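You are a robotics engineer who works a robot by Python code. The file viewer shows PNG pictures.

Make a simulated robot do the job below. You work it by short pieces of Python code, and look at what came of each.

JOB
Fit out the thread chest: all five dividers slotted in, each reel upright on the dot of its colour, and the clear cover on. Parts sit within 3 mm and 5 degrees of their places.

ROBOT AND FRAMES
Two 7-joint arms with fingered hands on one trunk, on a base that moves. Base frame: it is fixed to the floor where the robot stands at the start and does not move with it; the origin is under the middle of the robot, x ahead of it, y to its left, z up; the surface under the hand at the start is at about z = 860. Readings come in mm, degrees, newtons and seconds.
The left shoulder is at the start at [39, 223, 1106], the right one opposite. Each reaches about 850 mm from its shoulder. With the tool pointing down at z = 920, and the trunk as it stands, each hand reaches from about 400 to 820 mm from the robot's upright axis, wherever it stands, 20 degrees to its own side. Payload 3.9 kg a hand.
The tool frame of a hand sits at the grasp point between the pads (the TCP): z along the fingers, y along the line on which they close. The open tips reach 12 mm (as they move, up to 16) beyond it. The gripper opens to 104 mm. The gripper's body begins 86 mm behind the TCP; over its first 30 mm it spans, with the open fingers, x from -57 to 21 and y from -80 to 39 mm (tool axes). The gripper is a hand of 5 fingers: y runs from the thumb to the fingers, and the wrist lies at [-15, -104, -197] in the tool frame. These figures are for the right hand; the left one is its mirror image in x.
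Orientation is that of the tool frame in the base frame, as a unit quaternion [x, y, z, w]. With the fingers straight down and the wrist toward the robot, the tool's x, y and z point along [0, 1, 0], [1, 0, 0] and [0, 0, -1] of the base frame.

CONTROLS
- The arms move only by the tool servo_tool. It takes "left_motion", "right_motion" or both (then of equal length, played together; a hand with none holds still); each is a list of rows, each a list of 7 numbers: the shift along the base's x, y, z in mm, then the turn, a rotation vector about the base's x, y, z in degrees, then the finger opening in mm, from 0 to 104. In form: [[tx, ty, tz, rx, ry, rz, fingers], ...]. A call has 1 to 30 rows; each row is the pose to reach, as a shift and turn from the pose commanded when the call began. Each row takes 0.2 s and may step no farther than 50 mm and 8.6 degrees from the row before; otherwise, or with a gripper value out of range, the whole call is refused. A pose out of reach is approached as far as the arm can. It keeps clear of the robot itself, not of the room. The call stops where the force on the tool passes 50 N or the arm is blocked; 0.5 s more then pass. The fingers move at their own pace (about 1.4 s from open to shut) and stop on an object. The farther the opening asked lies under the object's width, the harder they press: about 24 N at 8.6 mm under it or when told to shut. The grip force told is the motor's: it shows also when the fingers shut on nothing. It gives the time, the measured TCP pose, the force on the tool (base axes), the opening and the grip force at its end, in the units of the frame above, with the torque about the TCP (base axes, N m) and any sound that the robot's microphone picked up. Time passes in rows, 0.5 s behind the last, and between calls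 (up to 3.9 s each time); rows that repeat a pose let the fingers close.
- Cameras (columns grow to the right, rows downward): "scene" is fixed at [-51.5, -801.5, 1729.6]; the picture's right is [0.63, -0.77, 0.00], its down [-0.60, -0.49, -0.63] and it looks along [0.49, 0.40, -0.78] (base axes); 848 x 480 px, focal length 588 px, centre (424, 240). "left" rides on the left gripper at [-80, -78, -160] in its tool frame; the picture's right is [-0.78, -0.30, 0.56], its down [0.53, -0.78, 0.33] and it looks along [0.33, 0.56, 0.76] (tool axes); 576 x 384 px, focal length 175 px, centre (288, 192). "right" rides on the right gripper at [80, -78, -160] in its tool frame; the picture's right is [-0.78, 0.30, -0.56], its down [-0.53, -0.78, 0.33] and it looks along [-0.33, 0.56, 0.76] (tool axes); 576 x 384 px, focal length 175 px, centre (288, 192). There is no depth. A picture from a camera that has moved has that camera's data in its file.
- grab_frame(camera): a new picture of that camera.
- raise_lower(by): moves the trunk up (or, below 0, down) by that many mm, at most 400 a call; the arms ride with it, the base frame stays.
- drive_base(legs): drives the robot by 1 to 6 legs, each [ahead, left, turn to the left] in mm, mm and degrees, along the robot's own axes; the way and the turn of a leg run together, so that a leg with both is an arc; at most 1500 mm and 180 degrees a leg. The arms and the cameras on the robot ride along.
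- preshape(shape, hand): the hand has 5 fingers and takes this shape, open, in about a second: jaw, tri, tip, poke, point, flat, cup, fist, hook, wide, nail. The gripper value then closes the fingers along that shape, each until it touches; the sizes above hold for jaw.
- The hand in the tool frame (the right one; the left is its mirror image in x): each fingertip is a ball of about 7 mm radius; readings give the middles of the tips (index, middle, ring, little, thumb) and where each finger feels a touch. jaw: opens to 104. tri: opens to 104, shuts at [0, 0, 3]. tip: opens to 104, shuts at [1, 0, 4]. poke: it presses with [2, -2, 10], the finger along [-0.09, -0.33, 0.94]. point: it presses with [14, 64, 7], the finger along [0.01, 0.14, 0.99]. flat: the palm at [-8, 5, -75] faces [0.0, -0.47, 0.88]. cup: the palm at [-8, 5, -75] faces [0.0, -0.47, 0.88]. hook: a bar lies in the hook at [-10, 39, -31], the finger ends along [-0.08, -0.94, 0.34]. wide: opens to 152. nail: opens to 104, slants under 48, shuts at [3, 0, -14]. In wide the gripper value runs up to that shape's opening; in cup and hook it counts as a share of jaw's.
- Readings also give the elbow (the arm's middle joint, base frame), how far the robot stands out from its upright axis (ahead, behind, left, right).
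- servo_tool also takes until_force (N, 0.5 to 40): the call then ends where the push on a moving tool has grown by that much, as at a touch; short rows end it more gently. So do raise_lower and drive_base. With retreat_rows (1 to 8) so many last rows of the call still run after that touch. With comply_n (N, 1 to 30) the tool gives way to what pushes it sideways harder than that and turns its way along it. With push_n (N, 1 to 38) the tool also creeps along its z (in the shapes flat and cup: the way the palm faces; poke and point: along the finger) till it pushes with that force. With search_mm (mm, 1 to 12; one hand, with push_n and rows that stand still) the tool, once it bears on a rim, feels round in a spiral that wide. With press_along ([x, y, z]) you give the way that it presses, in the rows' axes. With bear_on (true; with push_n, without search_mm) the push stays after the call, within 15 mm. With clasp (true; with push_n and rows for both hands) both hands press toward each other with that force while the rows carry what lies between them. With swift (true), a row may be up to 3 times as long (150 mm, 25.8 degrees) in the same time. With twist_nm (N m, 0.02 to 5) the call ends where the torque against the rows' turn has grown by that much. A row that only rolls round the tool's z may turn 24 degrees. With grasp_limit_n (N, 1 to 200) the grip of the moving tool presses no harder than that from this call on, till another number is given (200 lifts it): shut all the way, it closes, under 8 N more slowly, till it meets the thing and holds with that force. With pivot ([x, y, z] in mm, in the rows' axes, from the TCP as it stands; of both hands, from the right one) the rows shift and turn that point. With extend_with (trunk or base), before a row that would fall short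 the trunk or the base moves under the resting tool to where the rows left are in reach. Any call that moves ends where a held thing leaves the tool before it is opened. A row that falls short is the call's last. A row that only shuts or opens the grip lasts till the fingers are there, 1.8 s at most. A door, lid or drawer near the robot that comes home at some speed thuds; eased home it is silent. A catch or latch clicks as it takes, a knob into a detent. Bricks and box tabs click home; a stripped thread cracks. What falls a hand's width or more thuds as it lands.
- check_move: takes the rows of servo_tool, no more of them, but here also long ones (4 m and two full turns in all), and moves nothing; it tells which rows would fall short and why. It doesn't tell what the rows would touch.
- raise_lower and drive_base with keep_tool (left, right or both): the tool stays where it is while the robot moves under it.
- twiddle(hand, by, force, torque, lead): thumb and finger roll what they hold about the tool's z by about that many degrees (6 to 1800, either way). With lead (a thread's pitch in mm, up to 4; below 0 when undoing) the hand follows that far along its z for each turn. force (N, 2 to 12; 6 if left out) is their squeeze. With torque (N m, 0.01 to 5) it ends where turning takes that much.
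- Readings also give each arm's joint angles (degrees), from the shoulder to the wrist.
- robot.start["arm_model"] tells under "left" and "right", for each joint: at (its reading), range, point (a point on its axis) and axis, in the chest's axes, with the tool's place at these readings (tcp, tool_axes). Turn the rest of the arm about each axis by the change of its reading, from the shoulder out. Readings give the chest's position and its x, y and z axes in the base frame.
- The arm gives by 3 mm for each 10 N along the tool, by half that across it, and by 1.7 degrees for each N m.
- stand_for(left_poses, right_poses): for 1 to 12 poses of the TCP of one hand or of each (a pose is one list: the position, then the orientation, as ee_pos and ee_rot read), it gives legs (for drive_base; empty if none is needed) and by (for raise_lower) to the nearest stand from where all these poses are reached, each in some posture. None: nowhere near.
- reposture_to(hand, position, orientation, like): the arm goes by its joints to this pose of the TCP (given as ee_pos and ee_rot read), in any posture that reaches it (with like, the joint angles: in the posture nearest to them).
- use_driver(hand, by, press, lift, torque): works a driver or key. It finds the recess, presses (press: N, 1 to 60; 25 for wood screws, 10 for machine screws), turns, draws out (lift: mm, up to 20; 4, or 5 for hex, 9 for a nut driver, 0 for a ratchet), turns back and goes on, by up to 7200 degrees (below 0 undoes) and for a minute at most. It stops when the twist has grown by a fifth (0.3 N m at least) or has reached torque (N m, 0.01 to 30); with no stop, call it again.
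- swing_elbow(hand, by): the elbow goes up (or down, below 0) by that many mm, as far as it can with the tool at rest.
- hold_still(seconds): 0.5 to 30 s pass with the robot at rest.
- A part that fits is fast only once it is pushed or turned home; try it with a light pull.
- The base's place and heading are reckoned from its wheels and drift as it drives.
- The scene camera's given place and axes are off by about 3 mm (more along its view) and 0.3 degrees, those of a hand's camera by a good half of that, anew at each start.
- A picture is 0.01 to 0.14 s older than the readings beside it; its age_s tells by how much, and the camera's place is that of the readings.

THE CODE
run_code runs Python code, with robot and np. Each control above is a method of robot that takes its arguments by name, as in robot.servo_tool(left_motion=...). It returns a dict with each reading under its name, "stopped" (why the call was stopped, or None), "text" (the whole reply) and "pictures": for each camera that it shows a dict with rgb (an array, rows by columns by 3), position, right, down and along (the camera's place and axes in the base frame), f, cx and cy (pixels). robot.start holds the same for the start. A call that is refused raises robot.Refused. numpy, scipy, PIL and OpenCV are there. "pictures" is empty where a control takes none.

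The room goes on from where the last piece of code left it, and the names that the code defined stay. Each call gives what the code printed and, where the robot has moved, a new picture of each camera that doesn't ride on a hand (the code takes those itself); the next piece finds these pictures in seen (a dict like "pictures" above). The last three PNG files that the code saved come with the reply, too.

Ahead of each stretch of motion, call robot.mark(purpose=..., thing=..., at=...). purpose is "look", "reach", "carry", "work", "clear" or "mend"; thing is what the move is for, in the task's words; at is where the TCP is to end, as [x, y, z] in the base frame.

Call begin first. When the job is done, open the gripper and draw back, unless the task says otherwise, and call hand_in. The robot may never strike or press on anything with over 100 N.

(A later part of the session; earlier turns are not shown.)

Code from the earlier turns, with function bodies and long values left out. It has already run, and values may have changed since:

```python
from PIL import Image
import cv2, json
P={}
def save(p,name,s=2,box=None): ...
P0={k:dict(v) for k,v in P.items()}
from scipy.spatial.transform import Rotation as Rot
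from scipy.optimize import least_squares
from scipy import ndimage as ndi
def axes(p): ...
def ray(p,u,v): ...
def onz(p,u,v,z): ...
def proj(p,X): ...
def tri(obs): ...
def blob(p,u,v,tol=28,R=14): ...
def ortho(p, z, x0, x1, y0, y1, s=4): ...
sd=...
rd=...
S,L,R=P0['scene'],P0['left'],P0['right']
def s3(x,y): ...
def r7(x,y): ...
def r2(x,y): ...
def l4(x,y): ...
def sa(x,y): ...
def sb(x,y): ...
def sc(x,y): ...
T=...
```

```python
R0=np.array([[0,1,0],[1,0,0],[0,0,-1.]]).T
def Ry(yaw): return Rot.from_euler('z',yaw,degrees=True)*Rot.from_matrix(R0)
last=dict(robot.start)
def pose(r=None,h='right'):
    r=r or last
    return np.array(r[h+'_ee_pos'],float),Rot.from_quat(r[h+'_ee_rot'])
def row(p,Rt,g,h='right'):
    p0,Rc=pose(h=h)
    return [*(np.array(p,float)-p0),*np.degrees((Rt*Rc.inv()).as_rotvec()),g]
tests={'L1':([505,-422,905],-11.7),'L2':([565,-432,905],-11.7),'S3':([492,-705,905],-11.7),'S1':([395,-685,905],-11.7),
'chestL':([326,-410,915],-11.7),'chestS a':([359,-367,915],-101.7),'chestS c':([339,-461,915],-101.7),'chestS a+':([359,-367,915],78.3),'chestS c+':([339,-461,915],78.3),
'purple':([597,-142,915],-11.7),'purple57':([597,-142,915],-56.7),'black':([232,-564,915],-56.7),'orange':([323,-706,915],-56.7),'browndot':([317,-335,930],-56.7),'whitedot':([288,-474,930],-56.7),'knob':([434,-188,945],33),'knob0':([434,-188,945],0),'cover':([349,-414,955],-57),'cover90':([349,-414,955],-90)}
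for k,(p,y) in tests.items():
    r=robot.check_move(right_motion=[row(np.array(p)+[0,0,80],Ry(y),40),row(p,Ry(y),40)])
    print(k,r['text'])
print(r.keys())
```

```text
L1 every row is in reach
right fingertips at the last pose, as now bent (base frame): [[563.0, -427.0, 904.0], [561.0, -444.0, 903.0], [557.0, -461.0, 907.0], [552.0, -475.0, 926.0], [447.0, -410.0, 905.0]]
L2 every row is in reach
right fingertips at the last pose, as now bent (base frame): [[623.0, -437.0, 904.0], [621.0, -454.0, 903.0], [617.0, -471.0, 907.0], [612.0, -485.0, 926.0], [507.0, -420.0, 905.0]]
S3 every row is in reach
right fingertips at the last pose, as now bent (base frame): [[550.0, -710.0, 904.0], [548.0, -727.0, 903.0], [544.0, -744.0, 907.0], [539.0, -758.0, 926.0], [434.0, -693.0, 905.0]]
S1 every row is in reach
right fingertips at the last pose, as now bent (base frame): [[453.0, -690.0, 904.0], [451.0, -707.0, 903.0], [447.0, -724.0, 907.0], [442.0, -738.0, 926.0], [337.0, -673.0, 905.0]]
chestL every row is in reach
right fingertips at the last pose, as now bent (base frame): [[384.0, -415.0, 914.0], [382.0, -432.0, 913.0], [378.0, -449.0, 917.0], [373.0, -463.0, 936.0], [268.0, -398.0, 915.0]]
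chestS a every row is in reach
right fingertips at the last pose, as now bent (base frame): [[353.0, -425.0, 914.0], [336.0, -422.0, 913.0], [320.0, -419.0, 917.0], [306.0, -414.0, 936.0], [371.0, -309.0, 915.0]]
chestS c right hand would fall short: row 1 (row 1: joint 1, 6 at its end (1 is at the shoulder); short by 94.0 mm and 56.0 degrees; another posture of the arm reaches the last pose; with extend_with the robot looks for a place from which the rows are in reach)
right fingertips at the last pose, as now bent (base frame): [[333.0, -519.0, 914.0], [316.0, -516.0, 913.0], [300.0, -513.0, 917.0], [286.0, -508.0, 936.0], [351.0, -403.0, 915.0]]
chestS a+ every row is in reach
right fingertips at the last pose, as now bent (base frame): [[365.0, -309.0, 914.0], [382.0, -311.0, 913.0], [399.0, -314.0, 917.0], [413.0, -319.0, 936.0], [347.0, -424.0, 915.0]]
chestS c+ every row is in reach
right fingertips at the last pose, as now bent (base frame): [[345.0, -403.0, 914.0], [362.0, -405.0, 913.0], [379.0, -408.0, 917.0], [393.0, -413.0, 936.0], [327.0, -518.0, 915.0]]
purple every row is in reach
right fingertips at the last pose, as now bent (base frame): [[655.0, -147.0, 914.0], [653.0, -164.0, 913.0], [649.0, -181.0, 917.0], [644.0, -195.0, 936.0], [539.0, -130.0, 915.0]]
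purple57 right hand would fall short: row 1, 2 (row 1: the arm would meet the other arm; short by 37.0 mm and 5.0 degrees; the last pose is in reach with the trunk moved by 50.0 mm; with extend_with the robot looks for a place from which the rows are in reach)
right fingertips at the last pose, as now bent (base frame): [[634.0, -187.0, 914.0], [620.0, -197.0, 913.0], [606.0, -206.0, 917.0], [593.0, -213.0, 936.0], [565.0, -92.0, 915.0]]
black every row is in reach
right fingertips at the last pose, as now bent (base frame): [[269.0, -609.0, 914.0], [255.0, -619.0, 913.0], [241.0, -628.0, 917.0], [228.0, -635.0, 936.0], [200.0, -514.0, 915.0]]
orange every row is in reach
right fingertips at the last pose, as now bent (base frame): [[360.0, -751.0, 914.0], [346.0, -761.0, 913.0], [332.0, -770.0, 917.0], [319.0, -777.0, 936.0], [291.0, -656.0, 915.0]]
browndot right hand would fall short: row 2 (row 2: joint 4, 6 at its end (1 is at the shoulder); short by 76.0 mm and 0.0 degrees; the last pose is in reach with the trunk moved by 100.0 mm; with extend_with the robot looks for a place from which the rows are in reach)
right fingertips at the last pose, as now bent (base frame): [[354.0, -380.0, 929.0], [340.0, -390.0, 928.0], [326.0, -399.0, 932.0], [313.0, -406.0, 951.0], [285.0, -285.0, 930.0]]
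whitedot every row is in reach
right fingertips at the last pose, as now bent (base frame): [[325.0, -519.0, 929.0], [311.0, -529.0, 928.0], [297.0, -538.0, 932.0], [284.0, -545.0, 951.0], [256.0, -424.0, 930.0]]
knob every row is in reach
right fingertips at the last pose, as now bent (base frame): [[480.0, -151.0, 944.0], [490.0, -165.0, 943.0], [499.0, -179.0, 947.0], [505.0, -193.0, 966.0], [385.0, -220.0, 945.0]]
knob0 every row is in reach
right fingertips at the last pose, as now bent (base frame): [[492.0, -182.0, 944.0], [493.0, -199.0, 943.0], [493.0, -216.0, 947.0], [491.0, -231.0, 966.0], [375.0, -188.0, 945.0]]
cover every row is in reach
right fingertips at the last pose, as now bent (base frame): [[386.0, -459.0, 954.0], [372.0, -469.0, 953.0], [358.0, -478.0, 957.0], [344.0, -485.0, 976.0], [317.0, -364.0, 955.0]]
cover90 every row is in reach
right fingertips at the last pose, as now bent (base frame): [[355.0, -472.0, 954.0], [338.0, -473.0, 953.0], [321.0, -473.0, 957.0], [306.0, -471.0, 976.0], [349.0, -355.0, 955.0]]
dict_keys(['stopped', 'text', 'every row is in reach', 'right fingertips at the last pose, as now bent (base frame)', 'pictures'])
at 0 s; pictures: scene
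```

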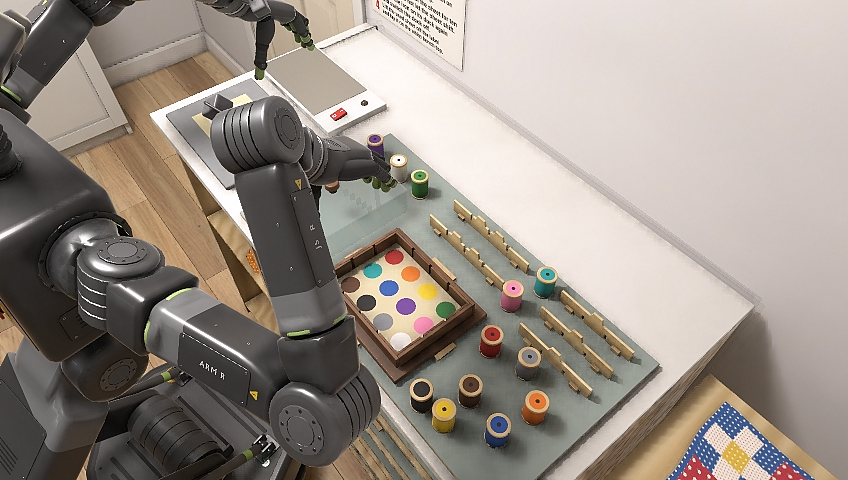

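```python
AM=robot.start['arm_model']
def fk(q,h='right',st=None,dz=0,allp=False):
    st=st or last; m=AM[h]
    Rm=np.eye(3);t=np.zeros(3);pts=[]
    for i in range(7):
        a=np.array(m['axis'][i]);a/=np.linalg.norm(a);p=np.array(m['point'][i])
        pts.append(Rm@p+t)
        Ri=Rot.from_rotvec(a*np.radians(q[i]-m['at'][i])).as_matrix()
        t=t+Rm@(p-Ri@p);Rm=Rm@Ri
    C=np.array(st['chest axes']).T;c=np.array(st['chest position'])+[0,0,dz]
    p=C@(Rm@np.array(m['tcp'])+t)+c;Rt=C@Rm@np.array(m['tool_axes']).T
    if allp: return p,Rt,np.array([C@x+c for x in pts])
    return p,Rt
def ik(p,Rt,h='right',dz=0,q0=None):
    rg=np.array(AM[h]['range']);mid=rg.mean(1);half=(rg[:,1]-rg[:,0])/2
    q0=np.array(q0 if q0 is not None else last[h+'_joint angles'])
    def f(q):
        a,b=fk(q,h,dz=dz)
        mg=half-np.abs(q-mid)
        return np.r_[a-p,np.degrees((Rot.from_matrix(b)*Rt.inv()).as_rotvec())*3,np.exp(-mg/12)*1.5,(q-q0)*0.001]
    s=least_squares(f,np.clip(q0,rg[:,0]+.1,rg[:,1]-.1),bounds=(rg[:,0],rg[:,1]),max_nfev=60)
    return s.x,np.linalg.norm(s.fun[:6]),(half-np.abs(s.x-mid)).min()
print(fk(last['right_joint angles']))
for dz in [0,80,160]:
    print('dz',dz)
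    for k,(p,y) in tests.items():
        q,e,mg=ik(np.array(p,float),Ry(y),dz=dz)
        print(f'{k:10s}',q,round(e,1),round(mg,1),fk(q,dz=dz,allp=True)[2][3])
```

```text
(array([ 298.1, -371.8, 1140.5]), array([[ 0.,  1.,  0.],
       [ 1., -0., -0.],
       [-0.,  0., -1.]]))
dz 0
L1         [ 49.4  71.8 -34.8 106.6  57.1 -74.2  39.2] 0.0 37.4 [ 128.  -532.  1035.5]
L2         [ 57.6  61.  -37.1  91.9  53.4 -76.1  30.7] 0.0 38.9 [ 180.9 -505.1 1014. ]
S3         [ 58.5  71.5 -28.9  49.7  77.  -66.2 -20.1] 0.0 47.7 [ 138.8 -531.9 1051.5]
S1         [ 51.3  99.7 -55.9  76.7 107.2 -45.7 -13.7] 0.0 47.3 [  18.  -550.1 1141.3]
chestL     [ 45.7 116.5 -51.4 139.6  63.5 -45.1  59.8] 0.0 4.4 [ -37.3 -524.5 1215.5]
chestS a   [ 133.4   57.5 -134.   124.5   87.6 -105.3  159.8] 0.0 9.7 [ 195.5 -492.8 1210. ]
chestS c   [ 138.1   77.7 -135.7  123.4   72.2 -111.8  140.8] 0.0 3.2 [ 109.3 -541.5 1151.7]
chestS a+  [ 18.9  88.1 -10.5 108.6 121.5 -74.7 -62.9] 0.0 35.4 [  60.5 -551.6 1096.2]
chestS c+  [-27.7  82.   41.4  96.1 120.1 -89.2 -75. ] 0.0 25.8 [  32.8 -550.6 1070.7]
purple     [ 82.7  31.2 -70.3  93.2  44.7 -89.2  66.6] 0.0 25.8 [ 321.9 -377.9 1047. ]
purple57   [ 113.5   15.  -117.3   78.    78.5  -88.8  117.8] 0.0 26.2 [ 346.6 -291.9 1195. ]
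black      [ 93.9 126.5 -87.7 133.   57.4 -74.2  68.2] 0.0 11.0 [-140.6 -499.7 1112.7]
orange     [ 66.  108.7 -69.7  94.7  68.6 -56.6  55. ] 0.0 38.3 [ -34.2 -540.7 1155.3]
browndot   [ 139.4   70.  -130.7  144.    72.2 -102.   124.6] 13.3 0.0 [ 138.2 -527.1 1183.5]
whitedot   [ 57.9 113.5 -55.7 141.   60.4 -79.4  95.4] 0.0 3.0 [ -46.1 -531.5 1185.7]
knob       [ 73.7  61.1 -56.4 126.4  72.1 -74.8  28.8] 0.0 17.6 [ 202.3 -503.2 1051.6]
knob0      [ 95.2  57.  -81.3 131.8  59.6 -86.2  74.3] 0.0 12.2 [ 233.2 -488.2 1107.1]
cover      [ 132.1   87.4 -116.1  136.9   62.  -104.6   99.9] 0.0 7.1 [  69.8 -550.8 1118.5]
cover90    [ 145.5   70.5 -136.7  128.3   78.4 -110.4  137.8] 0.0 4.6 [ 128.  -528.6 1189.9]
dz 80
L1         [ 34.3  67.5 -29.  104.6  48.4 -66.6  39.8] 0.0 39.4 [ 117.6 -523.2 1076.2]
L2         [ 49.9  60.7 -40.7  89.8  49.7 -65.1  33.5] 0.0 49.9 [ 168.3 -503.8 1073.5]
S3         [ 47.2  67.9 -24.4  46.6  79.  -57.5 -23.7] 0.0 44.6 [ 138.5 -524.7 1099.9]
S1         [ 46.1  96.  -63.3  74.5 112.8 -33.5 -18.3] 0.0 51.0 [  34.  -552.  1204.6]
chestL     [ 34.1 109.6 -58.3 137.6  37.1 -40.3  77.5] 0.0 6.4 [   2.6 -538.7 1273.6]
chestS a   [ 113.4   59.1 -126.5  122.7   75.9 -102.9  164.2] 0.0 7.8 [ 215.2 -497.1 1230. ]
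chestS c   [ 114.9   77.6 -126.4  121.7   63.5 -103.8  146.1] 0.0 11.2 [ 123.4 -540.8 1203.1]
chestS a+  [ 21.1  86.  -25.7 107.  118.1 -64.9 -69.9] 0.0 37.0 [  63.8 -550.5 1160.3]
chestS c+  [ 54.5  93.7 -64.6  94.5 130.  -69.6 -89.6] 0.0 34.0 [  41.2 -552.4 1194.6]
purple     [ 76.6  31.6 -75.9  91.6  39.2 -81.   70.6] 0.0 34.0 [ 312.8 -379.6 1095.9]
purple57   [ 92.7  18.  -98.9  76.3  56.3 -96.4 116.5] 0.1 18.6 [ 355.  -306.6 1166. ]
black      [ 65.6 122.2 -90.3 131.1  40.6 -53.   92.3] 0.0 12.9 [ -98.2 -512.3 1265. ]
orange     [ 55.8 105.6 -75.4  93.2  62.2 -43.4  66.2] 0.0 41.4 [ -11.9 -545.1 1234.4]
browndot   [ 115.8   70.2 -127.8  144.    53.   -98.9  131.9] 9.8 0.0 [ 160.4 -527.3 1217.5]
whitedot   [ 52.5 108.  -69.5 139.8  42.7 -73.4 106.3] 0.0 4.2 [ -17.8 -541.8 1248.2]
knob       [ 56.4  60.  -52.8 126.2  59.8 -68.8  26.8] 0.0 17.8 [ 183.  -500.1 1082.8]
knob0      [ 70.4  55.6 -70.9 131.6  42.9 -86.   71.7] 0.0 12.4 [ 222.1 -484.1 1106.2]
cover      [  97.7   87.9 -100.1  137.3   48.7  -95.4  106.7] 0.0 6.7 [  69.7 -551.  1183.6]
cover90    [ 124.9   72.4 -130.3  128.6   67.2 -105.2  143.3] 0.0 9.8 [ 143.4 -532.  1230.1]
dz 160
L1         [ 27.9  63.  -31.8  98.8  40.9 -57.3  41.1] 0.0 45.2 [ 113.2 -511.5 1126. ]
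L2         [ 40.1  54.9 -36.5  84.   42.9 -57.4  32. ] 0.0 57.6 [ 162.8 -485.7 1111.6]
S3         [ 44.9  61.2 -24.3  36.5  81.5 -50.  -32.6] 0.0 34.5 [ 156.3 -507.4 1149.4]
S1         [ 14.4  88.7 -40.1  68.1 119.4 -25.2 -26.5] 0.0 44.6 [  56.2 -551.6 1247.9]
chestL     [  8.7 101.2 -48.1 131.   13.7 -39.5  95.2] 0.0 13.0 [  48.8 -548.7 1315.3]
chestS a   [  86.7   59.6 -109.6  117.1   62.2 -103.7  164.1] 0.0 7.9 [ 216.4 -497.5 1230.7]
chestS c   [  80.1   75.3 -102.6  116.1   53.5  -98.8  148.8] 0.0 16.2 [ 134.9 -536.3 1234.4]
chestS a+  [ 14.4  77.3 -25.9 101.8 110.5 -61.7 -74.4] 0.0 42.2 [  67.9 -542.1 1189.3]
chestS c+  [  5.7  86.2 -23.9  89.3 127.1 -63.7 -95.4] 0.0 36.9 [  56.3 -550.7 1235.9]
purple     [ 67.2  29.5 -75.2  86.3  30.7 -74.2  71.2] 0.0 40.8 [ 299.2 -368.9 1129.8]
purple57   [  84.8   15.6 -101.3   70.6   51.   -89.9  118.6] 0.0 25.1 [ 352.2 -293.8 1201.5]
black      [ 49.3 111.5 -93.3 125.   20.5 -47.2 116. ] 0.0 19.0 [ -32.7 -536.5 1338.6]
orange     [ 38.4  99.1 -72.2  87.9  52.1 -32.7  81.1] 0.0 47.9 [  25.3 -550.8 1297.1]
browndot   [  81.2   70.8 -111.   140.2   32.2  -98.3  134.1] 0.1 3.8 [ 157.6 -527.6 1227.6]
whitedot   [ 37.5  99.7 -71.4 133.9  27.2 -69.1 118.3] 0.0 10.1 [  24.1 -550.5 1300.6]
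knob       [ 42.2  56.9 -50.9 121.9  48.9 -61.7  23.7] 0.0 22.1 [ 162.1 -490.3 1119.2]
knob0      [ 51.7  52.9 -65.5 127.   28.4 -80.7  68.5] 0.0 17.0 [ 196.3 -474.6 1124.6]
cover      [ 55.4  84.1 -74.2 133.   35.2 -88.6 113. ] 0.0 11.0 [  81.6 -548.3 1236.1]
cover90    [ 102.9   71.  -122.3  124.7   56.6  -99.2  148.1] 0.0 15.8 [ 161.1 -528.6 1270.6]
at 0 s; pictures: none, as the robot has not moved
```

```python
reelpx={'purple':(255,87),'white':(326,150),'green':(390,197),'teal':(772,493),'pink':(670,535),'red':(607,673),'grey':(719,740),'yellow':(462,897),'brown':(542,824),'blue':(626,944),'orange':(742,874),'black':(394,837)}
reel={k:onz(*s3(*v),923) for k,v in reelpx.items()}
for k,v in reel.items(): print(k,v)
grid=[['red','orange','yellow','green'],['teal','blue','purple','pink'],['brown','black','grey','white']]
th=np.radians(-11.8);U=np.array([np.cos(th),np.sin(th),0]);V=np.array([-np.sin(th),np.cos(th),0])
dot={grid[i][j]:np.array([349.2,-414.6,930])+U*48*(1-i)+V*48*(1.5-j) for i in range(3) for j in range(4)}
for dz in [0,100]:
    print('dz',dz)
    for k in reel:
        print(k,[ (round(ik(reel[k]-[0,0,8],Ry(y),dz=dz)[2])) for y in (-45,-12,10,33)],[(round(ik(dot[k]+[0,0,a],Ry(33.2),dz=dz)[2])) for a in (0,70)])
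    for y in (-11.8,):
        for uu in (-24,24):
            for vv in (-24,24):
                p=np.array([349.2,-414.6,915])+U*uu+V*vv
                print(uu,vv,ik(p,Ry(y),dz=dz))
    print('cover',[(y,round(ik(np.array([434,-188,945.]),Ry(y),dz=dz)[2]),round(ik(np.array([349,-414,955.]),Ry(y+90),dz=dz)[2])) for y in (-45,-30,-12,0)])
```

```text
purple [ 593.  -144.1  923. ]
white [ 576.8 -222.1  923. ]
green [ 569.9 -282.5  923. ]
teal [ 525.4 -597.3  923. ]
pink [ 465.5 -568.9  923. ]
red [ 372.6 -591.9  923. ]
grey [ 376.9 -658.1  923. ]
yellow [ 229.2 -608.6  923. ]
brown [ 283.4 -615.9  923. ]
blue [ 259.8 -682.2  923. ]
orange [ 323.6 -705.6  923. ]
black [ 232.2 -564.1  923. ]
dz 0
purple [28, 27, 38, 42] [27, 29]
white [19, 27, 37, 42] [27, 29]
green [23, 30, 39, 41] [35, 45]
teal [35, 44, 39, 30] [16, 18]
pink [37, 52, 52, 36] [34, 37]
red [34, 38, 42, 35] [25, 28]
grey [44, 42, 42, 37] [19, 22]
yellow [18, 17, 21, 27] [36, 32]
brown [27, 26, 30, 36] [7, 10]
blue [27, 27, 32, 35] [21, 23]
orange [36, 39, 44, 33] [30, 32]
black [13, 15, 18, 24] [13, 15]
-24 -24 (array([ 56.1, 117. , -60.7, 137. ,  67.3, -45.4,  51.1]), np.float64(0.01901329781078425), np.float64(6.988623556916849))
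-24 24 (array([ 42.8, 112.9, -46.2, 142.2,  60.9, -50.5,  65.3]), np.float64(0.04595563322160532), np.float64(1.847924040608973))
24 -24 (array([ 44.4, 109.9, -48. , 128.9,  68.6, -46.9,  50.7]), np.float64(0.006760792802057956), np.float64(15.126378127171648))
24 24 (array([ 35.4, 103.7, -35.4, 133.5,  63. , -55.9,  60.4]), np.float64(0.010446203623754884), np.float64(10.542762929379109))
cover [(-45, 19, 29), (-30, 15, 35), (-12, 13, 34), (0, 12, 24)]
dz 100
purple [27, 35, 45, 54] [29, 27]
white [22, 36, 47, 52] [29, 27]
green [21, 40, 48, 52] [43, 38]
teal [47, 57, 50, 36] [18, 16]
pink [48, 54, 62, 45] [36, 34]
red [36, 43, 42, 30] [27, 25]
grey [47, 47, 35, 42] [21, 19]
yellow [24, 24, 25, 29] [37, 36]
brown [30, 31, 33, 36] [9, 7]
blue [31, 32, 35, 32] [23, 21]
orange [41, 43, 32, 31] [32, 30]
black [16, 22, 24, 27] [15, 12]
-24 -24 (array([ 41.5, 109. , -69.3, 133.8,  34.5, -36.3,  75. ]), np.float64(0.012207725375806416), np.float64(10.189994078503275))
-24 24 (array([ 24.1, 104.4, -50.9, 138.7,  30. , -45.8,  84.5]), np.float64(0.02162987717962443), np.float64(5.296026916456697))
24 -24 (array([ 16.5, 106.2, -42.8, 126. ,  39.9, -34.6,  74.9]), np.float64(0.004855969882395187), np.float64(18.036502069941136))
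24 24 (array([ 18. ,  96.9, -37.4, 130.4,  39.5, -48.7,  73.3]), np.float64(0.006515063421406207), np.float64(13.60396478884644))
cover [(-45, 20, 29), (-30, 16, 35), (-12, 13, 37), (0, 13, 33)]
at 0 s; pictures: none, as the robot has not moved
```

```python
from scipy.spatial.transform import Slerp
from scipy.interpolate import PchipInterpolator
import pickle
PIC={'S0':S,'L0':L,'R0':R}
PST={'S0':dict(last),'L0':dict(last),'R0':dict(last)}
G={'right':104.}
def upd(r):
    global last
    last={**last,**{k:v for k,v in r.items() if k not in('pictures',)}}
    return r
def show(r=None,h='right'):
    r=r or last
    p,Rt=pose(r,h);M=Rt.as_matrix()
    yaw=np.degrees(np.arctan2(M[1,1],M[0,1]))
    print(f"t={r['clock']} stop={r.get('stopped')} p={p} yaw={yaw:.2f} tilt=({np.degrees(M[0,2]):.2f},{np.degrees(M[1,2]):.2f}) F={r[h+'_wrist_force']} T={r[h+'_ft_torque']} w={r[h+'_gripper_width']} gf={r[h+'_grip_force']} q={r[h+'_joint angles']}")
    std=('clock','left_','right_ee','right_wrist_force:','right_ft','right_gripper','right_grip_f','right_shape','right_fingertips','right_joint','right_elbow','trunk travel','robot x','stands out','chest ')
    for ln in r['text'].split('\n'):
        if not ln.startswith(std): print('   |',ln)
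def snap(name,cam='right'):
    r=robot.grab_frame(camera=cam);PIC[name]=r['pictures'][cam];PST[name]={k:v for k,v in last.items()}
    return PIC[name]
def plan(wps,Rt=None,g=None,h='right',vmax=42,wmax=7.5,rspan=(0,1),gspan=(0,1),nmin=2,blend=25):
    p0,Rc=pose(h=h);Rt=Rc if Rt is None else Rt;g0=G[h];g=g0 if g is None else g
    W=[p0]+[np.array(w,float) for w in wps]
    pts=[W[0]]
    for i in range(1,len(W)-1):
        a=W[i-1]-W[i];b=W[i+1]-W[i];la=np.linalg.norm(a);lb=np.linalg.norm(b)
        if la<1e-3 or lb<1e-3: continue
        r=min(blend,la*.5,lb*.5);A=W[i]+a/la*r;B=W[i]+b/lb*r
        for t in np.linspace(0,1,9): pts.append((1-t)**2*A+2*t*(1-t)*W[i]+t*t*B)
    pts.append(W[-1]);pts=np.array(pts)
    s=np.r_[0,np.cumsum(np.linalg.norm(np.diff(pts,axis=0),axis=1)+1e-9)]
    rv=np.degrees((Rt*Rc.inv()).as_rotvec())
    for n in range(nmin,31):
        t=np.arange(1,n+1)/n;a=.25
        f=np.where(t<a,t*t/(2*a*(1-a)),np.where(t>1-a,1-(1-t)**2/(2*a*(1-a)),(t-a/2)/(1-a)))
        Pp=np.stack([np.interp(f*s[-1],s,pts[:,k]) for k in range(3)],1)-p0
        fr=np.clip((f-rspan[0])/(rspan[1]-rspan[0]),0,1);fg=np.clip((f-gspan[0])/(gspan[1]-gspan[0]),0,1)
        rows=np.c_[Pp,fr[:,None]*rv,g0+(g-g0)*fg]
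        d=np.diff(np.r_[np.zeros((1,7)),rows],axis=0)
        if np.linalg.norm(d[:,:3],axis=1).max()<=vmax and np.linalg.norm(d[:,3:6],axis=1).max()<=wmax: break
    return rows
def run(rows,h='right',chk=True,**kw):
    rows=np.round(np.array(rows,float),3).tolist()
    if chk:
        c=robot.check_move(**{h+'_motion':rows})
        if 'every row is in reach' not in c['text']: raise RuntimeError(c['text'])
    r=upd(robot.servo_tool(**{h+'_motion':rows},**kw));G[h]=rows[-1][6];show(r,h);return r
def go(wps,Rt=None,g=None,h='right',kw={},**k): return run(plan(wps,Rt,g,h,**k),h,**kw)
tabL1=np.array([504.5,-445.5,904])-24*V
robot.mark(purpose='reach',thing='first long divider',at=tabL1.round().tolist())
r=upd(robot.preshape(shape='tri',hand='right'));print(r['text'])
r=go([tabL1+[-45,15,120]],Ry(-11.8),50)
print(r['right_fingertips'],r['pictures'].keys())
p=snap('R1');save(p,'r.png',2.5);snap('S1','scene')
```

```text
clock: 0.9
left_ee_pos: [502.8, -29.7, 1113.3]
left_ee_rot: [0.707, 0.707, 0.0, -0.002]
left_wrist_force: [-0.1, 0.4, 0.0]
left_ft_torque: [-0.02, 0.01, -0.02]
left_gripper_width: 103.5
left_grip_force: 0.2
left_shape: jaw
left_fingertips: [[-6.6, 58.1, 2.6], [11.1, 59.0, 3.1], [27.9, 59.4, -0.5], [42.8, 57.5, -18.6], [-0.4, -59.0, 2.5]]
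left_joint angles: [113.7, 11.3, -74.7, 89.4, 70.9, -100.7, 73.8]
left_elbow: [347.1, 269.2, 1211.0]
right_ee_pos: [299.1, -371.6, 1137.4]
right_ee_rot: [0.707, 0.707, 0.0, -0.001]
right_wrist_force: [0.8, 0.0, -0.1]
right_ft_torque: [0.0, -0.02, 0.0]
right_gripper_width: 102.3
right_grip_force: 0.1
right_shape: tri
right_fingertips: [[8.3, 58.4, 2.6], [-9.1, 58.1, 3.9], [-25.3, -7.4, -50.1], [-35.8, -8.9, -54.1], [0.3, -59.5, 2.1]]
right_joint angles: [70.3, 83.1, -4.5, 126.0, 99.0, -112.3, 39.7]
right_elbow: [85.4, -546.5, 1104.6]
trunk travel left (down, up): [-225.0, 166.0]
robot x, y, heading: [3.6, 0.7, -0.1]
stands out: [579.0, 405.0, 332.0, 622.0]
chest position: [-0.9, -3.5, 1109.5]
chest axes: [[0.9949, 0.0002, -0.1009], [0.0, 1.0, 0.002], [0.1009, -0.002, 0.9949]]
t=2.9 stop=None p=[ 455.1 -454.  1025.2] yaw=-11.77 tilt=(0.16,-0.02) F=[-0.7, -0.7, -0.2] T=[0.03, 0.04, 0.01] w=46.7 gf=0.1 q=[59.3, 80.5, -26.4, 108.9, 71.8, -87.1, 32.8]
   | right joints allow a turn about the tool's z of: [40.0, -110.0]
[[8.2, 31.1, 4.1], [-9.0, 31.0, 4.2], [-25.4, -7.2, -56.0], [-35.2, -8.2, -62.9], [-0.1, -30.0, 3.6]] dict_keys([])
at 3 s; pictures: scene, r.png
```

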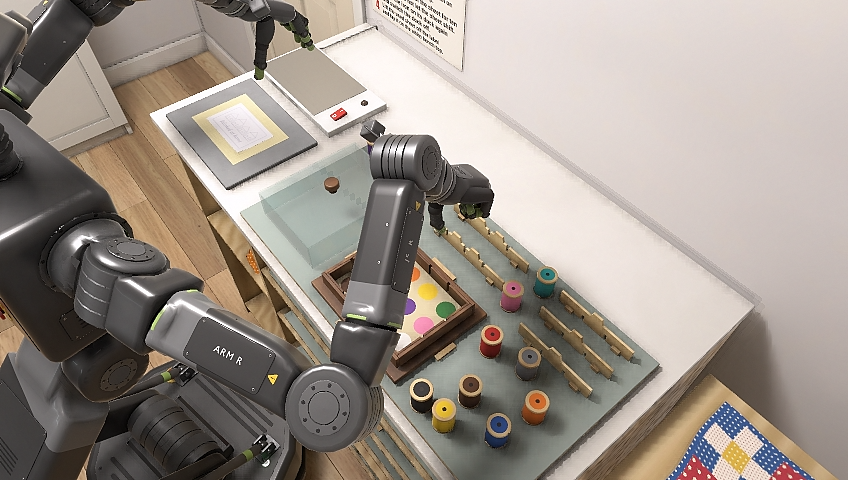

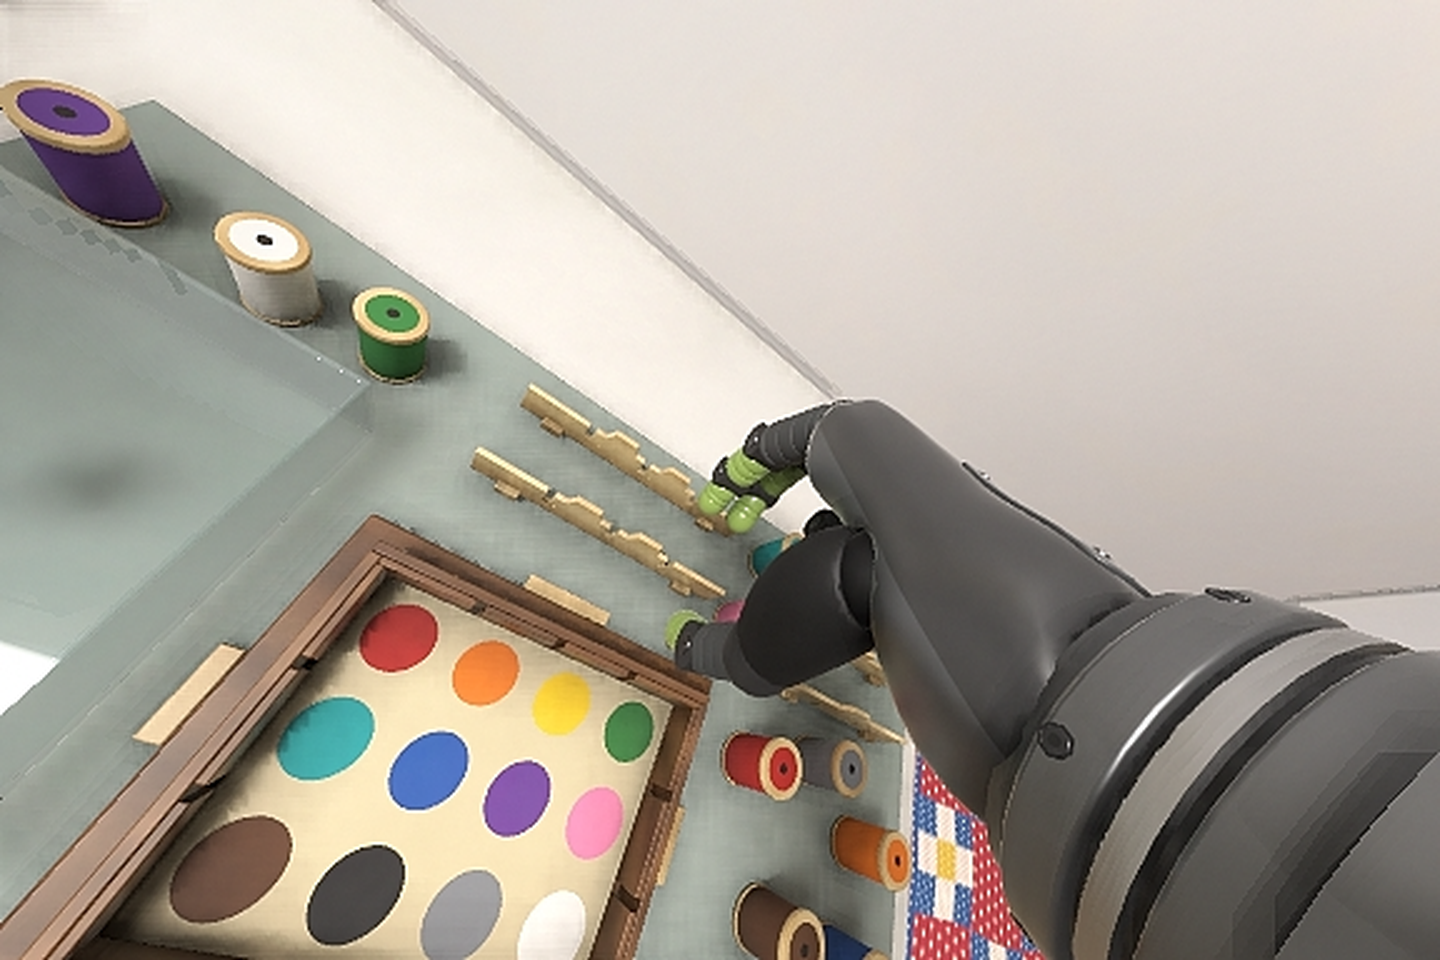

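```python
def samp(p,X):
    uv=proj(p,X)-.5
    im=np.asarray(p['rgb']).astype(np.float32)
    sh=uv.shape[:-1]
    out=np.stack([ndi.map_coordinates(im[...,c],[uv[...,1].ravel(),uv[...,0].ravel()],order=1,mode='constant',cval=np.nan) for c in range(3)],-1)
    return out.reshape(*sh,3)
def circ(p,c,r,w=4.,it=4,e1=np.array([1.,0,0]),e2=np.array([0,1.,0])):
    c=np.array(c,float);an=np.linspace(0,2*np.pi,72,endpoint=False)
    D=np.cos(an)[:,None]*e1+np.sin(an)[:,None]*e2
    for k in range(it):
        ww=w if k<it-2 else min(w,3.)
        rs=np.arange(r-ww,r+ww+.01,.1)
        I=samp(p,c+D[:,None,:]*rs[None,:,None])
        cin=np.nanmedian(samp(p,c+D*r*.6),0)
        cout=np.nanmedian(I[:,-5:].mean(1),0)
        ax=cout-cin;f=(I-cin)@ax/(ax@ax)
        g=ndi.gaussian_filter1d(np.nan_to_num(f),4,axis=1,order=1,mode='nearest')
        j=g.argmax(1);ok=[];rr=[]
        for i in range(72):
            gi=np.clip(g[i]-.4*g[i,j[i]],0,None);l,_=ndi.label(gi>0);m=l==l[j[i]]
            rr.append((gi[m]*rs[m]).sum()/max(gi[m].sum(),1e-9))
            ok.append(np.isfinite(f[i]).all() and 2<j[i]<len(rs)-3 and f[i,-8:].mean()>.55 and abs(f[i,:8].mean())<.35)
        ok=np.array(ok);rr=np.array(rr)
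        if ok.sum()<20: return None
        Q=np.c_[rr*np.cos(an),rr*np.sin(an)][ok]
        s=least_squares(lambda x:np.hypot(*(Q-x[:2]).T)-x[2],[0,0,r],loss='cauchy',f_scale=.3)
        c=c+e1*s.x[0]+e2*s.x[1];r=s.x[2]
    return c,r,ok.sum(),np.median(np.abs(s.fun))
for n in ['S0','R0','R1']:
    for k in dot:
        c=dot[k].copy();c[2]=884.5
        o=circ(PIC[n],c,16.5,5)
        print(n,k,None if o is None else (o[0],round(o[1],2),o[2],round(o[3],2)))
for n in ['S0','R0','R1','L0']:
    for k in reel:
        o=circ(PIC[n],reel[k],12.5,4.5)
        if o is not None: print(n,k,(o[0],round(o[1],2),o[2],round(o[3],2)))
```

```text
S0 red (array([ 410.7, -353.7,  884.5]), np.float64(16.81), np.int64(52), np.float64(0.19))
S0 orange (array([ 400.8, -400.6,  884.5]), np.float64(16.86), np.int64(72), np.float64(0.19))
S0 yellow (array([ 391.1, -447.5,  884.5]), np.float64(16.87), np.int64(72), np.float64(0.16))
S0 green (array([ 381.5, -494.6,  884.5]), np.float64(16.79), np.int64(53), np.float64(0.14))
S0 teal (array([ 363.7, -343.8,  884.5]), np.float64(16.82), np.int64(52), np.float64(0.15))
S0 blue (array([ 354.1, -390.8,  884.5]), np.float64(16.79), np.int64(72), np.float64(0.22))
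S0 purple (array([ 344.3, -437.8,  884.5]), np.float64(16.89), np.int64(72), np.float64(0.15))
S0 pink (array([ 334.6, -484.8,  884.5]), np.float64(16.8), np.int64(52), np.float64(0.12))
S0 brown (array([ 316.7, -334.2,  884.5]), np.float64(16.98), np.int64(40), np.float64(0.21))
S0 black (array([ 307.1, -381.2,  884.5]), np.float64(16.62), np.int64(61), np.float64(0.19))
S0 grey (array([ 297.1, -428.1,  884.5]), np.float64(16.85), np.int64(58), np.float64(0.17))
S0 white (array([ 288.2, -474.5,  884.5]), np.float64(16.73), np.int64(32), np.float64(0.23))
R0 red (array([ 412.1, -354.1,  884.5]), np.float64(16.74), np.int64(51), np.float64(0.25))
R0 orange (array([ 402.1, -401.5,  884.5]), np.float64(16.82), np.int64(72), np.float64(0.21))
R0 yellow (array([ 392.1, -448.7,  884.5]), np.float64(16.49), np.int64(72), np.float64(0.13))
R0 green (array([ 382.1, -495.8,  884.5]), np.float64(16.74), np.int64(72), np.float64(0.33))
R0 teal (array([ 365. , -344.3,  884.5]), np.float64(16.73), np.int64(53), np.float64(0.28))
R0 blue (array([ 355. , -391.5,  884.5]), np.float64(16.64), np.int64(72), np.float64(0.24))
R0 purple (array([ 344.9, -438.4,  884.5]), np.float64(16.71), np.int64(72), np.float64(0.25))
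R0 pink (array([ 335. , -485.5,  884.5]), np.float64(16.7), np.int64(70), np.float64(0.19))
R0 brown (array([ 317.5, -333.7,  884.5]), np.float64(17.27), np.int64(40), np.float64(0.18))
R0 black (array([ 308. , -381.5,  884.5]), np.float64(16.67), np.int64(65), np.float64(0.27))
R0 grey (array([ 297.6, -428.4,  884.5]), np.float64(16.89), np.int64(57), np.float64(0.3))
R0 white (array([ 288.1, -474.9,  884.5]), np.float64(16.92), np.int64(42), np.float64(0.25))
R1 red (array([ 412.3, -353.7,  884.5]), np.float64(16.95), np.int64(54), np.float64(0.14))
R1 orange (array([ 402.5, -401. ,  884.5]), np.float64(16.93), np.int64(72), np.float64(0.1))
R1 yellow (array([ 392.8, -448.1,  884.5]), np.float64(16.89), np.int64(72), np.float64(0.16))
R1 green (array([ 382.7, -495.4,  884.5]), np.float64(16.9), np.int64(72), np.float64(0.19))
R1 teal (array([ 365.1, -343.8,  884.5]), np.float64(16.97), np.int64(54), np.float64(0.08))
R1 blue (array([ 355.2, -391. ,  884.5]), np.float64(16.91), np.int64(72), np.float64(0.08))
R1 purple (array([ 345.3, -438.2,  884.5]), np.float64(16.92), np.int64(72), np.float64(0.12))
R1 pink (array([ 335.5, -485.4,  884.5]), np.float64(16.93), np.int64(72), np.float64(0.1))
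R1 brown (array([ 317.8, -334. ,  884.5]), np.float64(16.98), np.int64(41), np.float64(0.09))
R1 black (array([ 308. , -381.2,  884.5]), np.float64(16.93), np.int64(62), np.float64(0.08))
R1 grey (array([ 298.2, -428.4,  884.5]), np.float64(17.01), np.int64(53), np.float64(0.12))
R1 white (array([ 288.4, -475.5,  884.5]), np.float64(17.09), np.int64(37), np.float64(0.13))
S0 purple (array([ 592.9, -144. ,  923. ]), np.float64(12.38), np.int64(72), np.float64(0.2))
S0 white (array([ 576.8, -222.5,  923. ]), np.float64(12.39), np.int64(65), np.float64(0.27))
S0 green (array([ 569.6, -282.7,  923. ]), np.float64(12.14), np.int64(72), np.float64(0.26))
S0 teal (array([ 525.5, -597.8,  923. ]), np.float64(12.19), np.int64(72), np.float64(0.19))
S0 pink (array([ 465.1, -568.9,  923. ]), np.float64(17.01), np.int64(71), np.float64(0.16))
S0 red (array([ 372.9, -592. ,  923. ]), np.float64(12.26), np.int64(72), np.float64(0.16))
S0 grey (array([ 377.1, -658.3,  923. ]), np.float64(12.39), np.int64(72), np.float64(0.15))
S0 yellow (array([ 229., -609.,  923.]), np.float64(17.16), np.int64(71), np.float64(0.14))
S0 brown (array([ 283.7, -616.3,  923. ]), np.float64(12.3), np.int64(72), np.float64(0.14))
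S0 blue (array([ 260.3, -682.6,  923. ]), np.float64(12.33), np.int64(72), np.float64(0.16))
S0 orange (array([ 324. , -705.8,  923. ]), np.float64(12.36), np.int64(72), np.float64(0.14))
S0 black (array([ 232.3, -564.6,  923. ]), np.float64(12.25), np.int64(72), np.float64(0.13))
R0 purple (array([ 597.2, -143.6,  923. ]), np.float64(12.3), np.int64(72), np.float64(0.28))
R0 white (array([ 576.3, -220.3,  923. ]), np.float64(16.81), np.int64(33), np.float64(0.52))
R0 green (array([ 572.7, -283.4,  923. ]), np.float64(12.5), np.int64(72), np.float64(0.26))
R0 teal (array([ 525.8, -599.9,  923. ]), np.float64(11.95), np.int64(64), np.float64(0.29))
R0 yellow (array([ 228.9, -608.7,  923. ]), np.float64(17.24), np.int64(60), np.float64(0.22))
R0 brown (array([ 283.2, -616.4,  923. ]), np.float64(12.33), np.int64(72), np.float64(0.21))
R0 blue (array([ 259.4, -682.8,  923. ]), np.float64(12.17), np.int64(72), np.float64(0.34))
R0 orange (array([ 323. , -706.5,  923. ]), np.float64(12.22), np.int64(72), np.float64(0.33))
R0 black (array([ 232.2, -564.7,  923. ]), np.float64(12.18), np.int64(72), np.float64(0.17))
R1 purple (array([ 597.6, -141.4,  923. ]), np.float64(12.49), np.int64(72), np.float64(0.1))
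R1 white (array([ 580.9, -220.8,  923. ]), np.float64(12.62), np.int64(72), np.float64(0.12))
R1 green (array([ 573.3, -281.9,  923. ]), np.float64(12.46), np.int64(72), np.float64(0.14))
R1 red (array([ 374.2, -593.2,  923. ]), np.float64(12.33), np.int64(72), np.float64(0.15))
R1 grey (array([ 378. , -659.2,  923. ]), np.float64(12.41), np.int64(72), np.float64(0.22))
code9:15: RuntimeWarning: All-NaN slice encountered
  cin=np.nanmedian(samp(p,c+D*r*.6),0)
code9:16: RuntimeWarning: All-NaN slice encountered
  cout=np.nanmedian(I[:,-5:].mean(1),0)
R1 brown (array([ 284.5, -617.1,  923. ]), np.float64(12.44), np.int64(41), np.float64(0.13))
R1 orange (array([ 324.9, -706.8,  923. ]), np.float64(12.26), np.int64(72), np.float64(0.17))
L0 white (array([ 583.3, -222.3,  923. ]), np.float64(12.55), np.int64(72), np.float64(0.18))
L0 green (array([ 575.7, -282.7,  923. ]), np.float64(12.31), np.int64(72), np.float64(0.11))
at 3 s; pictures: none, as the robot has not moved
```

```python
import warnings;warnings.filterwarnings('ignore')
OBS={}
CAL={'S':np.zeros(6),'R':np.zeros(6),'L':np.zeros(6)};DPIC={}
def corr(p,d):
    M=axes(p);q=dict(p)
    q['position']=np.array(p['position'])+M.T@d[:3]
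    M2=Rot.from_rotvec(np.radians(d[3:6])).as_matrix().T@M
    q['right'],q['down'],q['along']=M2
    return q
def cam(n,own=True): return corr(PIC[n],CAL[n[0]]+(DPIC.get(n,0) if own else 0))
CH=np.array([349.5,-414.4,884.5,-11.8,48.]);ZR=923.
def UV(a=None):
    t=np.radians(CH[3] if a is None else a);return np.array([np.cos(t),np.sin(t),0]),np.array([-np.sin(t),np.cos(t),0])
gij={grid[i][j]:(1-i,1.5-j) for i in range(3) for j in range(4)}
def dotp(k,ch=None):
    ch=CH if ch is None else ch;u,v=UV(ch[3]);return ch[:3]+ch[4]*(gij[k][0]*u+gij[k][1]*v)
moved=set()
def detect(n,dots=None,reels=None,verbose=True):
    p=cam(n);out=[]
    for k in (dot if dots is None else dots):
        try:o=circ(p,dotp(k),16.9,3.5)
        except Exception:o=None
        if o is not None and o[2]>=45 and abs(o[1]-16.9)<.5 and o[3]<.4 and np.linalg.norm(o[0]-dotp(k))<3:
            OBS[(n,'d'+k)]=(*proj(p,o[0]),.08 if o[2]>66 else .2);out.append('d'+k)
    for k in ([k for k in reel if k not in moved] if reels is None else reels):
        try:o=circ(p,reel[k],12.4,3.5)
        except Exception:o=None
        if o is not None and o[2]>=45 and abs(o[1]-12.35)<.45 and o[3]<.4 and np.linalg.norm(o[0]-reel[k])<7:
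            OBS[(n,'r'+k)]=(*proj(p,o[0]),.1 if o[2]>66 else .2);out.append('r'+k)
    if verbose:print(n,out)
def BA(verbose=True):
    global CH,ZR
    names=sorted({n for n,_ in OBS if n[0]!='S'});rk=list(reel)
    def unpack(x):
        return dict(S=x[:6],R=x[6:12],L=x[12:18]),x[18:23],x[23],x[24:48].reshape(12,2),dict(zip(names,x[48:].reshape(-1,6)))
    by={}
    for (n,k),o in OBS.items(): by.setdefault(n,[]).append((k,o))
    def f(x,det=False):
        c,ch,zr,rp,dp=unpack(x);res=[];D={}
        for n,l in by.items():
            p=corr(PIC[n],c[n[0]]+dp.get(n,0))
            X=np.array([dotp(k[1:],ch) if k[0]=='d' else np.r_[rp[rk.index(k[1:])],zr] for k,o in l]);O=np.array([o for k,o in l])
            e=proj(p,X)-O[:,:2];D[n]=np.sqrt((e**2).mean());res.append((e/O[:,2:]).ravel())
        if det:return D
        res+=[c['S']/[3,3,5,.3,.3,.3],c['R']/[1.7,1.7,2.5,.18,.18,.18],c['L']/[1.7,1.7,2.5,.18,.18,.18],(rp-np.array([reel[k][:2] for k in rk])).ravel()/100]
        res+=[d/[.3,.3,.3,.06,.06,.06] for d in dp.values()]
        return np.concatenate(res)
    x0=np.r_[CAL['S'],CAL['R'],CAL['L'],CH,ZR,np.array([reel[k][:2] for k in rk]).ravel(),np.concatenate([DPIC.get(n,np.zeros(6)) for n in names])]
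    s=least_squares(f,x0,loss='soft_l1',f_scale=2)
    c,ch,zr,rp,dp=unpack(s.x);CAL.update(c);CH=ch.copy();ZR=zr;DPIC.update(dp)
    for k,v in zip(rk,rp):reel[k]=np.r_[v,zr]
    sd_=np.sqrt(np.diag(np.linalg.inv(s.jac.T@s.jac)))
    with np.printoptions(precision=2):
        print('cal',CAL,'\nCH',CH,'+-',sd_[18:23],'ZR',round(ZR,2),round(sd_[23],2))
        if verbose:
            print('sd',sd_[:18]);print({n:round(float(v),2) for n,v in f(s.x,True).items()});print(dp)
for n in ['S0','R0','R1','L0']:detect(n)
BA()
for n in ['S0','R0','R1','L0']:detect(n)
BA()
print(reel)
```

```text
S0 ['dred', 'dorange', 'dyellow', 'dgreen', 'dteal', 'dblue', 'dpurple', 'dpink', 'dblack', 'dgrey', 'rpurple', 'rwhite', 'rgreen', 'rteal', 'rpink', 'rred', 'rgrey', 'ryellow', 'rbrown', 'rblue', 'rorange', 'rblack']
R0 ['dred', 'dorange', 'dyellow', 'dgreen', 'dteal', 'dblue', 'dpurple', 'dpink', 'dblack', 'dgrey', 'rpurple', 'rgreen', 'rteal', 'ryellow', 'rbrown', 'rblue', 'rorange', 'rblack']
R1 ['dred', 'dorange', 'dyellow', 'dgreen', 'dteal', 'dblue', 'dpurple', 'dpink', 'dblack', 'dgrey', 'rpurple', 'rwhite', 'rgreen', 'rred', 'rgrey', 'rorange']
L0 ['rgreen']
cal {'S': array([ 1.38, -0.07, -1.97,  0.11,  0.05,  0.09]), 'R': array([ 0.05, -1.01,  0.79, -0.01,  0.08, -0.13]), 'L': array([ 0.75,  0.7 , -1.1 , -0.03,  0.07,  0.05])} 
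CH [ 351.4  -415.09  885.92  -11.83   48.02] +- [1.46 1.42 2.09 0.13 0.12] ZR 923.87 2.04
sd [2.01 1.76 2.33 0.07 0.11 0.13 1.32 1.3  2.11 0.1  0.08 0.11 1.62 1.41 2.16 0.17 0.17 0.17]
{'S0': 0.04, 'R0': 0.06, 'R1': 0.04, 'L0': 0.0}
{'L0': array([ 0.02,  0.02, -0.02, -0.  ,  0.01,  0.01]), 'R0': array([ 0.06, -0.13, -0.04,  0.07, -0.01, -0.07]), 'R1': array([-0.05,  0.1 ,  0.05, -0.07,  0.02,  0.05])}
S0 ['dred', 'dorange', 'dyellow', 'dgreen', 'dteal', 'dblue', 'dpurple', 'dpink', 'dblack', 'dgrey', 'rpurple', 'rwhite', 'rgreen', 'rteal', 'rpink', 'rred', 'rgrey', 'rbrown', 'rblue', 'rorange', 'rblack']
R0 ['dred', 'dorange', 'dyellow', 'dgreen', 'dteal', 'dblue', 'dpurple', 'dpink', 'dblack', 'dgrey', 'rpurple', 'rgreen', 'rteal', 'ryellow', 'rbrown', 'rblue', 'rorange', 'rblack']
R1 ['dred', 'dorange', 'dyellow', 'dgreen', 'dteal', 'dblue', 'dpurple', 'dpink', 'dblack', 'dgrey', 'rpurple', 'rwhite', 'rgreen', 'rred', 'rgrey', 'rorange']
L0 ['rpurple', 'rwhite', 'rgreen']
cal {'S': array([ 1.45,  0.4 , -1.12,  0.1 ,  0.1 ,  0.14]), 'R': array([ 0.16, -1.03,  2.07, -0.05,  0.1 , -0.09]), 'L': array([ 0.26,  0.85, -2.04, -0.07,  0.08, -0.03])} 
CH [ 351.95 -415.7   885.08  -11.9    48.01] +- [1.41 1.22 1.87 0.11 0.11] ZR 923.02 1.83
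sd [1.98 1.7  2.15 0.07 0.1  0.11 1.33 1.27 1.62 0.09 0.08 0.1  1.42 1.42 1.85 0.17 0.17 0.13]
{'S0': 0.04, 'R0': 0.06, 'R1': 0.04, 'L0': 0.02}
{'L0': array([ 0.01,  0.03, -0.03, -0.01,  0.01, -0.  ]), 'R0': array([ 0.04, -0.14, -0.03,  0.06, -0.01, -0.06]), 'R1': array([-0.04,  0.11,  0.06, -0.07,  0.02,  0.05])}
{'purple': array([ 597.8, -144.7,  923. ]), 'white': array([ 581.3, -223.3,  923. ]), 'green': array([ 573.8, -284. ,  923. ]), 'teal': array([ 528.4, -599.9,  923. ]), 'pink': array([ 468.3, -570.9,  923. ]), 'red': array([ 375.4, -593.7,  923. ]), 'grey': array([ 379.3, -660. ,  923. ]), 'yellow': array([ 231.3, -610.2,  923. ]), 'brown': array([ 285.9, -617.6,  923. ]), 'blue': array([ 262.2, -684. ,  923. ]), 'orange': array([ 326. , -707.5,  923. ]), 'black': array([ 234.6, -565.7,  923. ])}
at 3 s; pictures: none, as the robot has not moved
```

```python
from PIL import ImageDraw
Z=np.array([0,0,1.])
def W(u,v,z):
    a,b=UV();return CH[:3]+np.multiply.outer(u,a)+np.multiply.outer(v,b)+np.multiply.outer(z,Z)
def C(X):
    a,b=UV();d=np.asarray(X)-CH[:3];return np.stack([d@a,d@b,d[...,2]],-1)
def pview(p,O,e1,e2,a0,a1,b0,b1,s=5,step=10,gridl=False,gain=1.):
    A=a0+(np.arange(int((a1-a0)*s))+.5)/s;B=b1-(np.arange(int((b1-b0)*s))+.5)/s
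    X=O+A[None,:,None]*e1+B[:,None,None]*e2
    uv=proj(p,X)-.5
    im=cv2.remap(np.asarray(p['rgb']).astype(np.uint8),uv[...,0].astype(np.float32),uv[...,1].astype(np.float32),cv2.INTER_CUBIC)
    im=Image.fromarray(np.clip(im*gain,0,255).astype(np.uint8));d=ImageDraw.Draw(im)
    for a in np.arange(np.ceil(a0/step)*step,a1,step):
        x=(a-a0)*s;d.line([x,0,x,8],fill='red');d.text((x+2,8),f'{a:.0f}',fill='blue')
        if gridl:
            for b in np.arange(np.ceil(b0/step)*step,b1,step):
                y=(b1-b)*s;d.ellipse([x-1,y-1,x+1,y+1],fill='red')
    for b in np.arange(np.ceil(b0/step)*step,b1,step):
        y=(b1-b)*s;d.line([0,y,8,y],fill='red');d.text((10,y-5),f'{b:.0f}',fill='blue')
    return im
def stack(ims,name,horiz=False):
    if horiz:
        o=Image.new('RGB',(sum(i.width+4 for i in ims),max(i.height for i in ims)));x=0
        for i in ims:o.paste(i,(x,0));x+=i.width+4
    else:
        o=Image.new('RGB',(max(i.width for i in ims),sum(i.height+4 for i in ims)));y=0
        for i in ims:o.paste(i,(0,y));y+=i.height+4
    o.save(name)
U,V=UV()
def T3(l): 
    X,e=tri([(cam(n),u,v) for n,u,v in l]);return C(X),e
for k in ['L1 topleft','L2 topleft','L1 botleft','L2 botleft','plinth corner far left','plinth near right','wall far left','wall far left inner','knob','matcorner','matcorner2']:
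    print(k,*T3([('S0' if o[0] is S else 'L0' if o[0] is L else 'R0',o[1],o[2]) for o in T[k]]))
stack([pview(cam(n),W(160-2,0,0),-V,Z,-115,115,-25,40,6,gridl=True) for n in ['S0','R1','R0']],'a.png')
stack([pview(cam(n),W(0,0,26),-V,U,-125,125,-100,100,5,gridl=True,gain=1.4) for n in ['R1']],'b.png')
stack([pview(cam(n),W(0,0,26),-V,U,-125,125,-100,100,5,gridl=True,gain=1.4) for n in ['S0']],'c.png')
```

```text
L1 topleft [155.7  99.1  16.2] [[0.18, -0.13], [0.12, 0.26], [-0.01, -0.01]]
L2 topleft [215.4  99.2  15.3] [[-0.07, 0.2], [-0.0, 0.04], [0.08, -0.13]]
L1 botleft [154.5  98.9 -13. ] [[0.16, -0.34], [-0.2, 0.5], [0.14, 0.15]]
L2 botleft [214.5  98.4 -12.8] [[0.38, -0.36], [0.27, 0.32], [-0.11, 0.04]]
plinth corner far left [ 97.5 121.4  -3.9] [[0.2, -0.56], [-0.31, 0.08]]
plinth near right [ -96.  -120.6   -2.5] [[0.14, -0.09], [-0.08, 0.1]]
wall far left [ 80.7 104.7  26.7] [[-0.23, 0.33], [0.17, -0.24]]
wall far left inner [72.2 96.9 24.4] [[-0.16, 0.22], [0.12, -0.16]]
knob [ 31.8 238.3  70.1] [[-0.13, 0.49], [0.37, -0.02]]
matcorner [251.9 357.4 -10.6] [[0.06, 0.13], [0.17, -0.72], [-0.7, -0.09]]
matcorner2 [-113.6  359.   -13.6] [[0.03, -0.09], [-0.14, -0.01]]
at 3 s; pictures: a.png, b.png, c.png
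```

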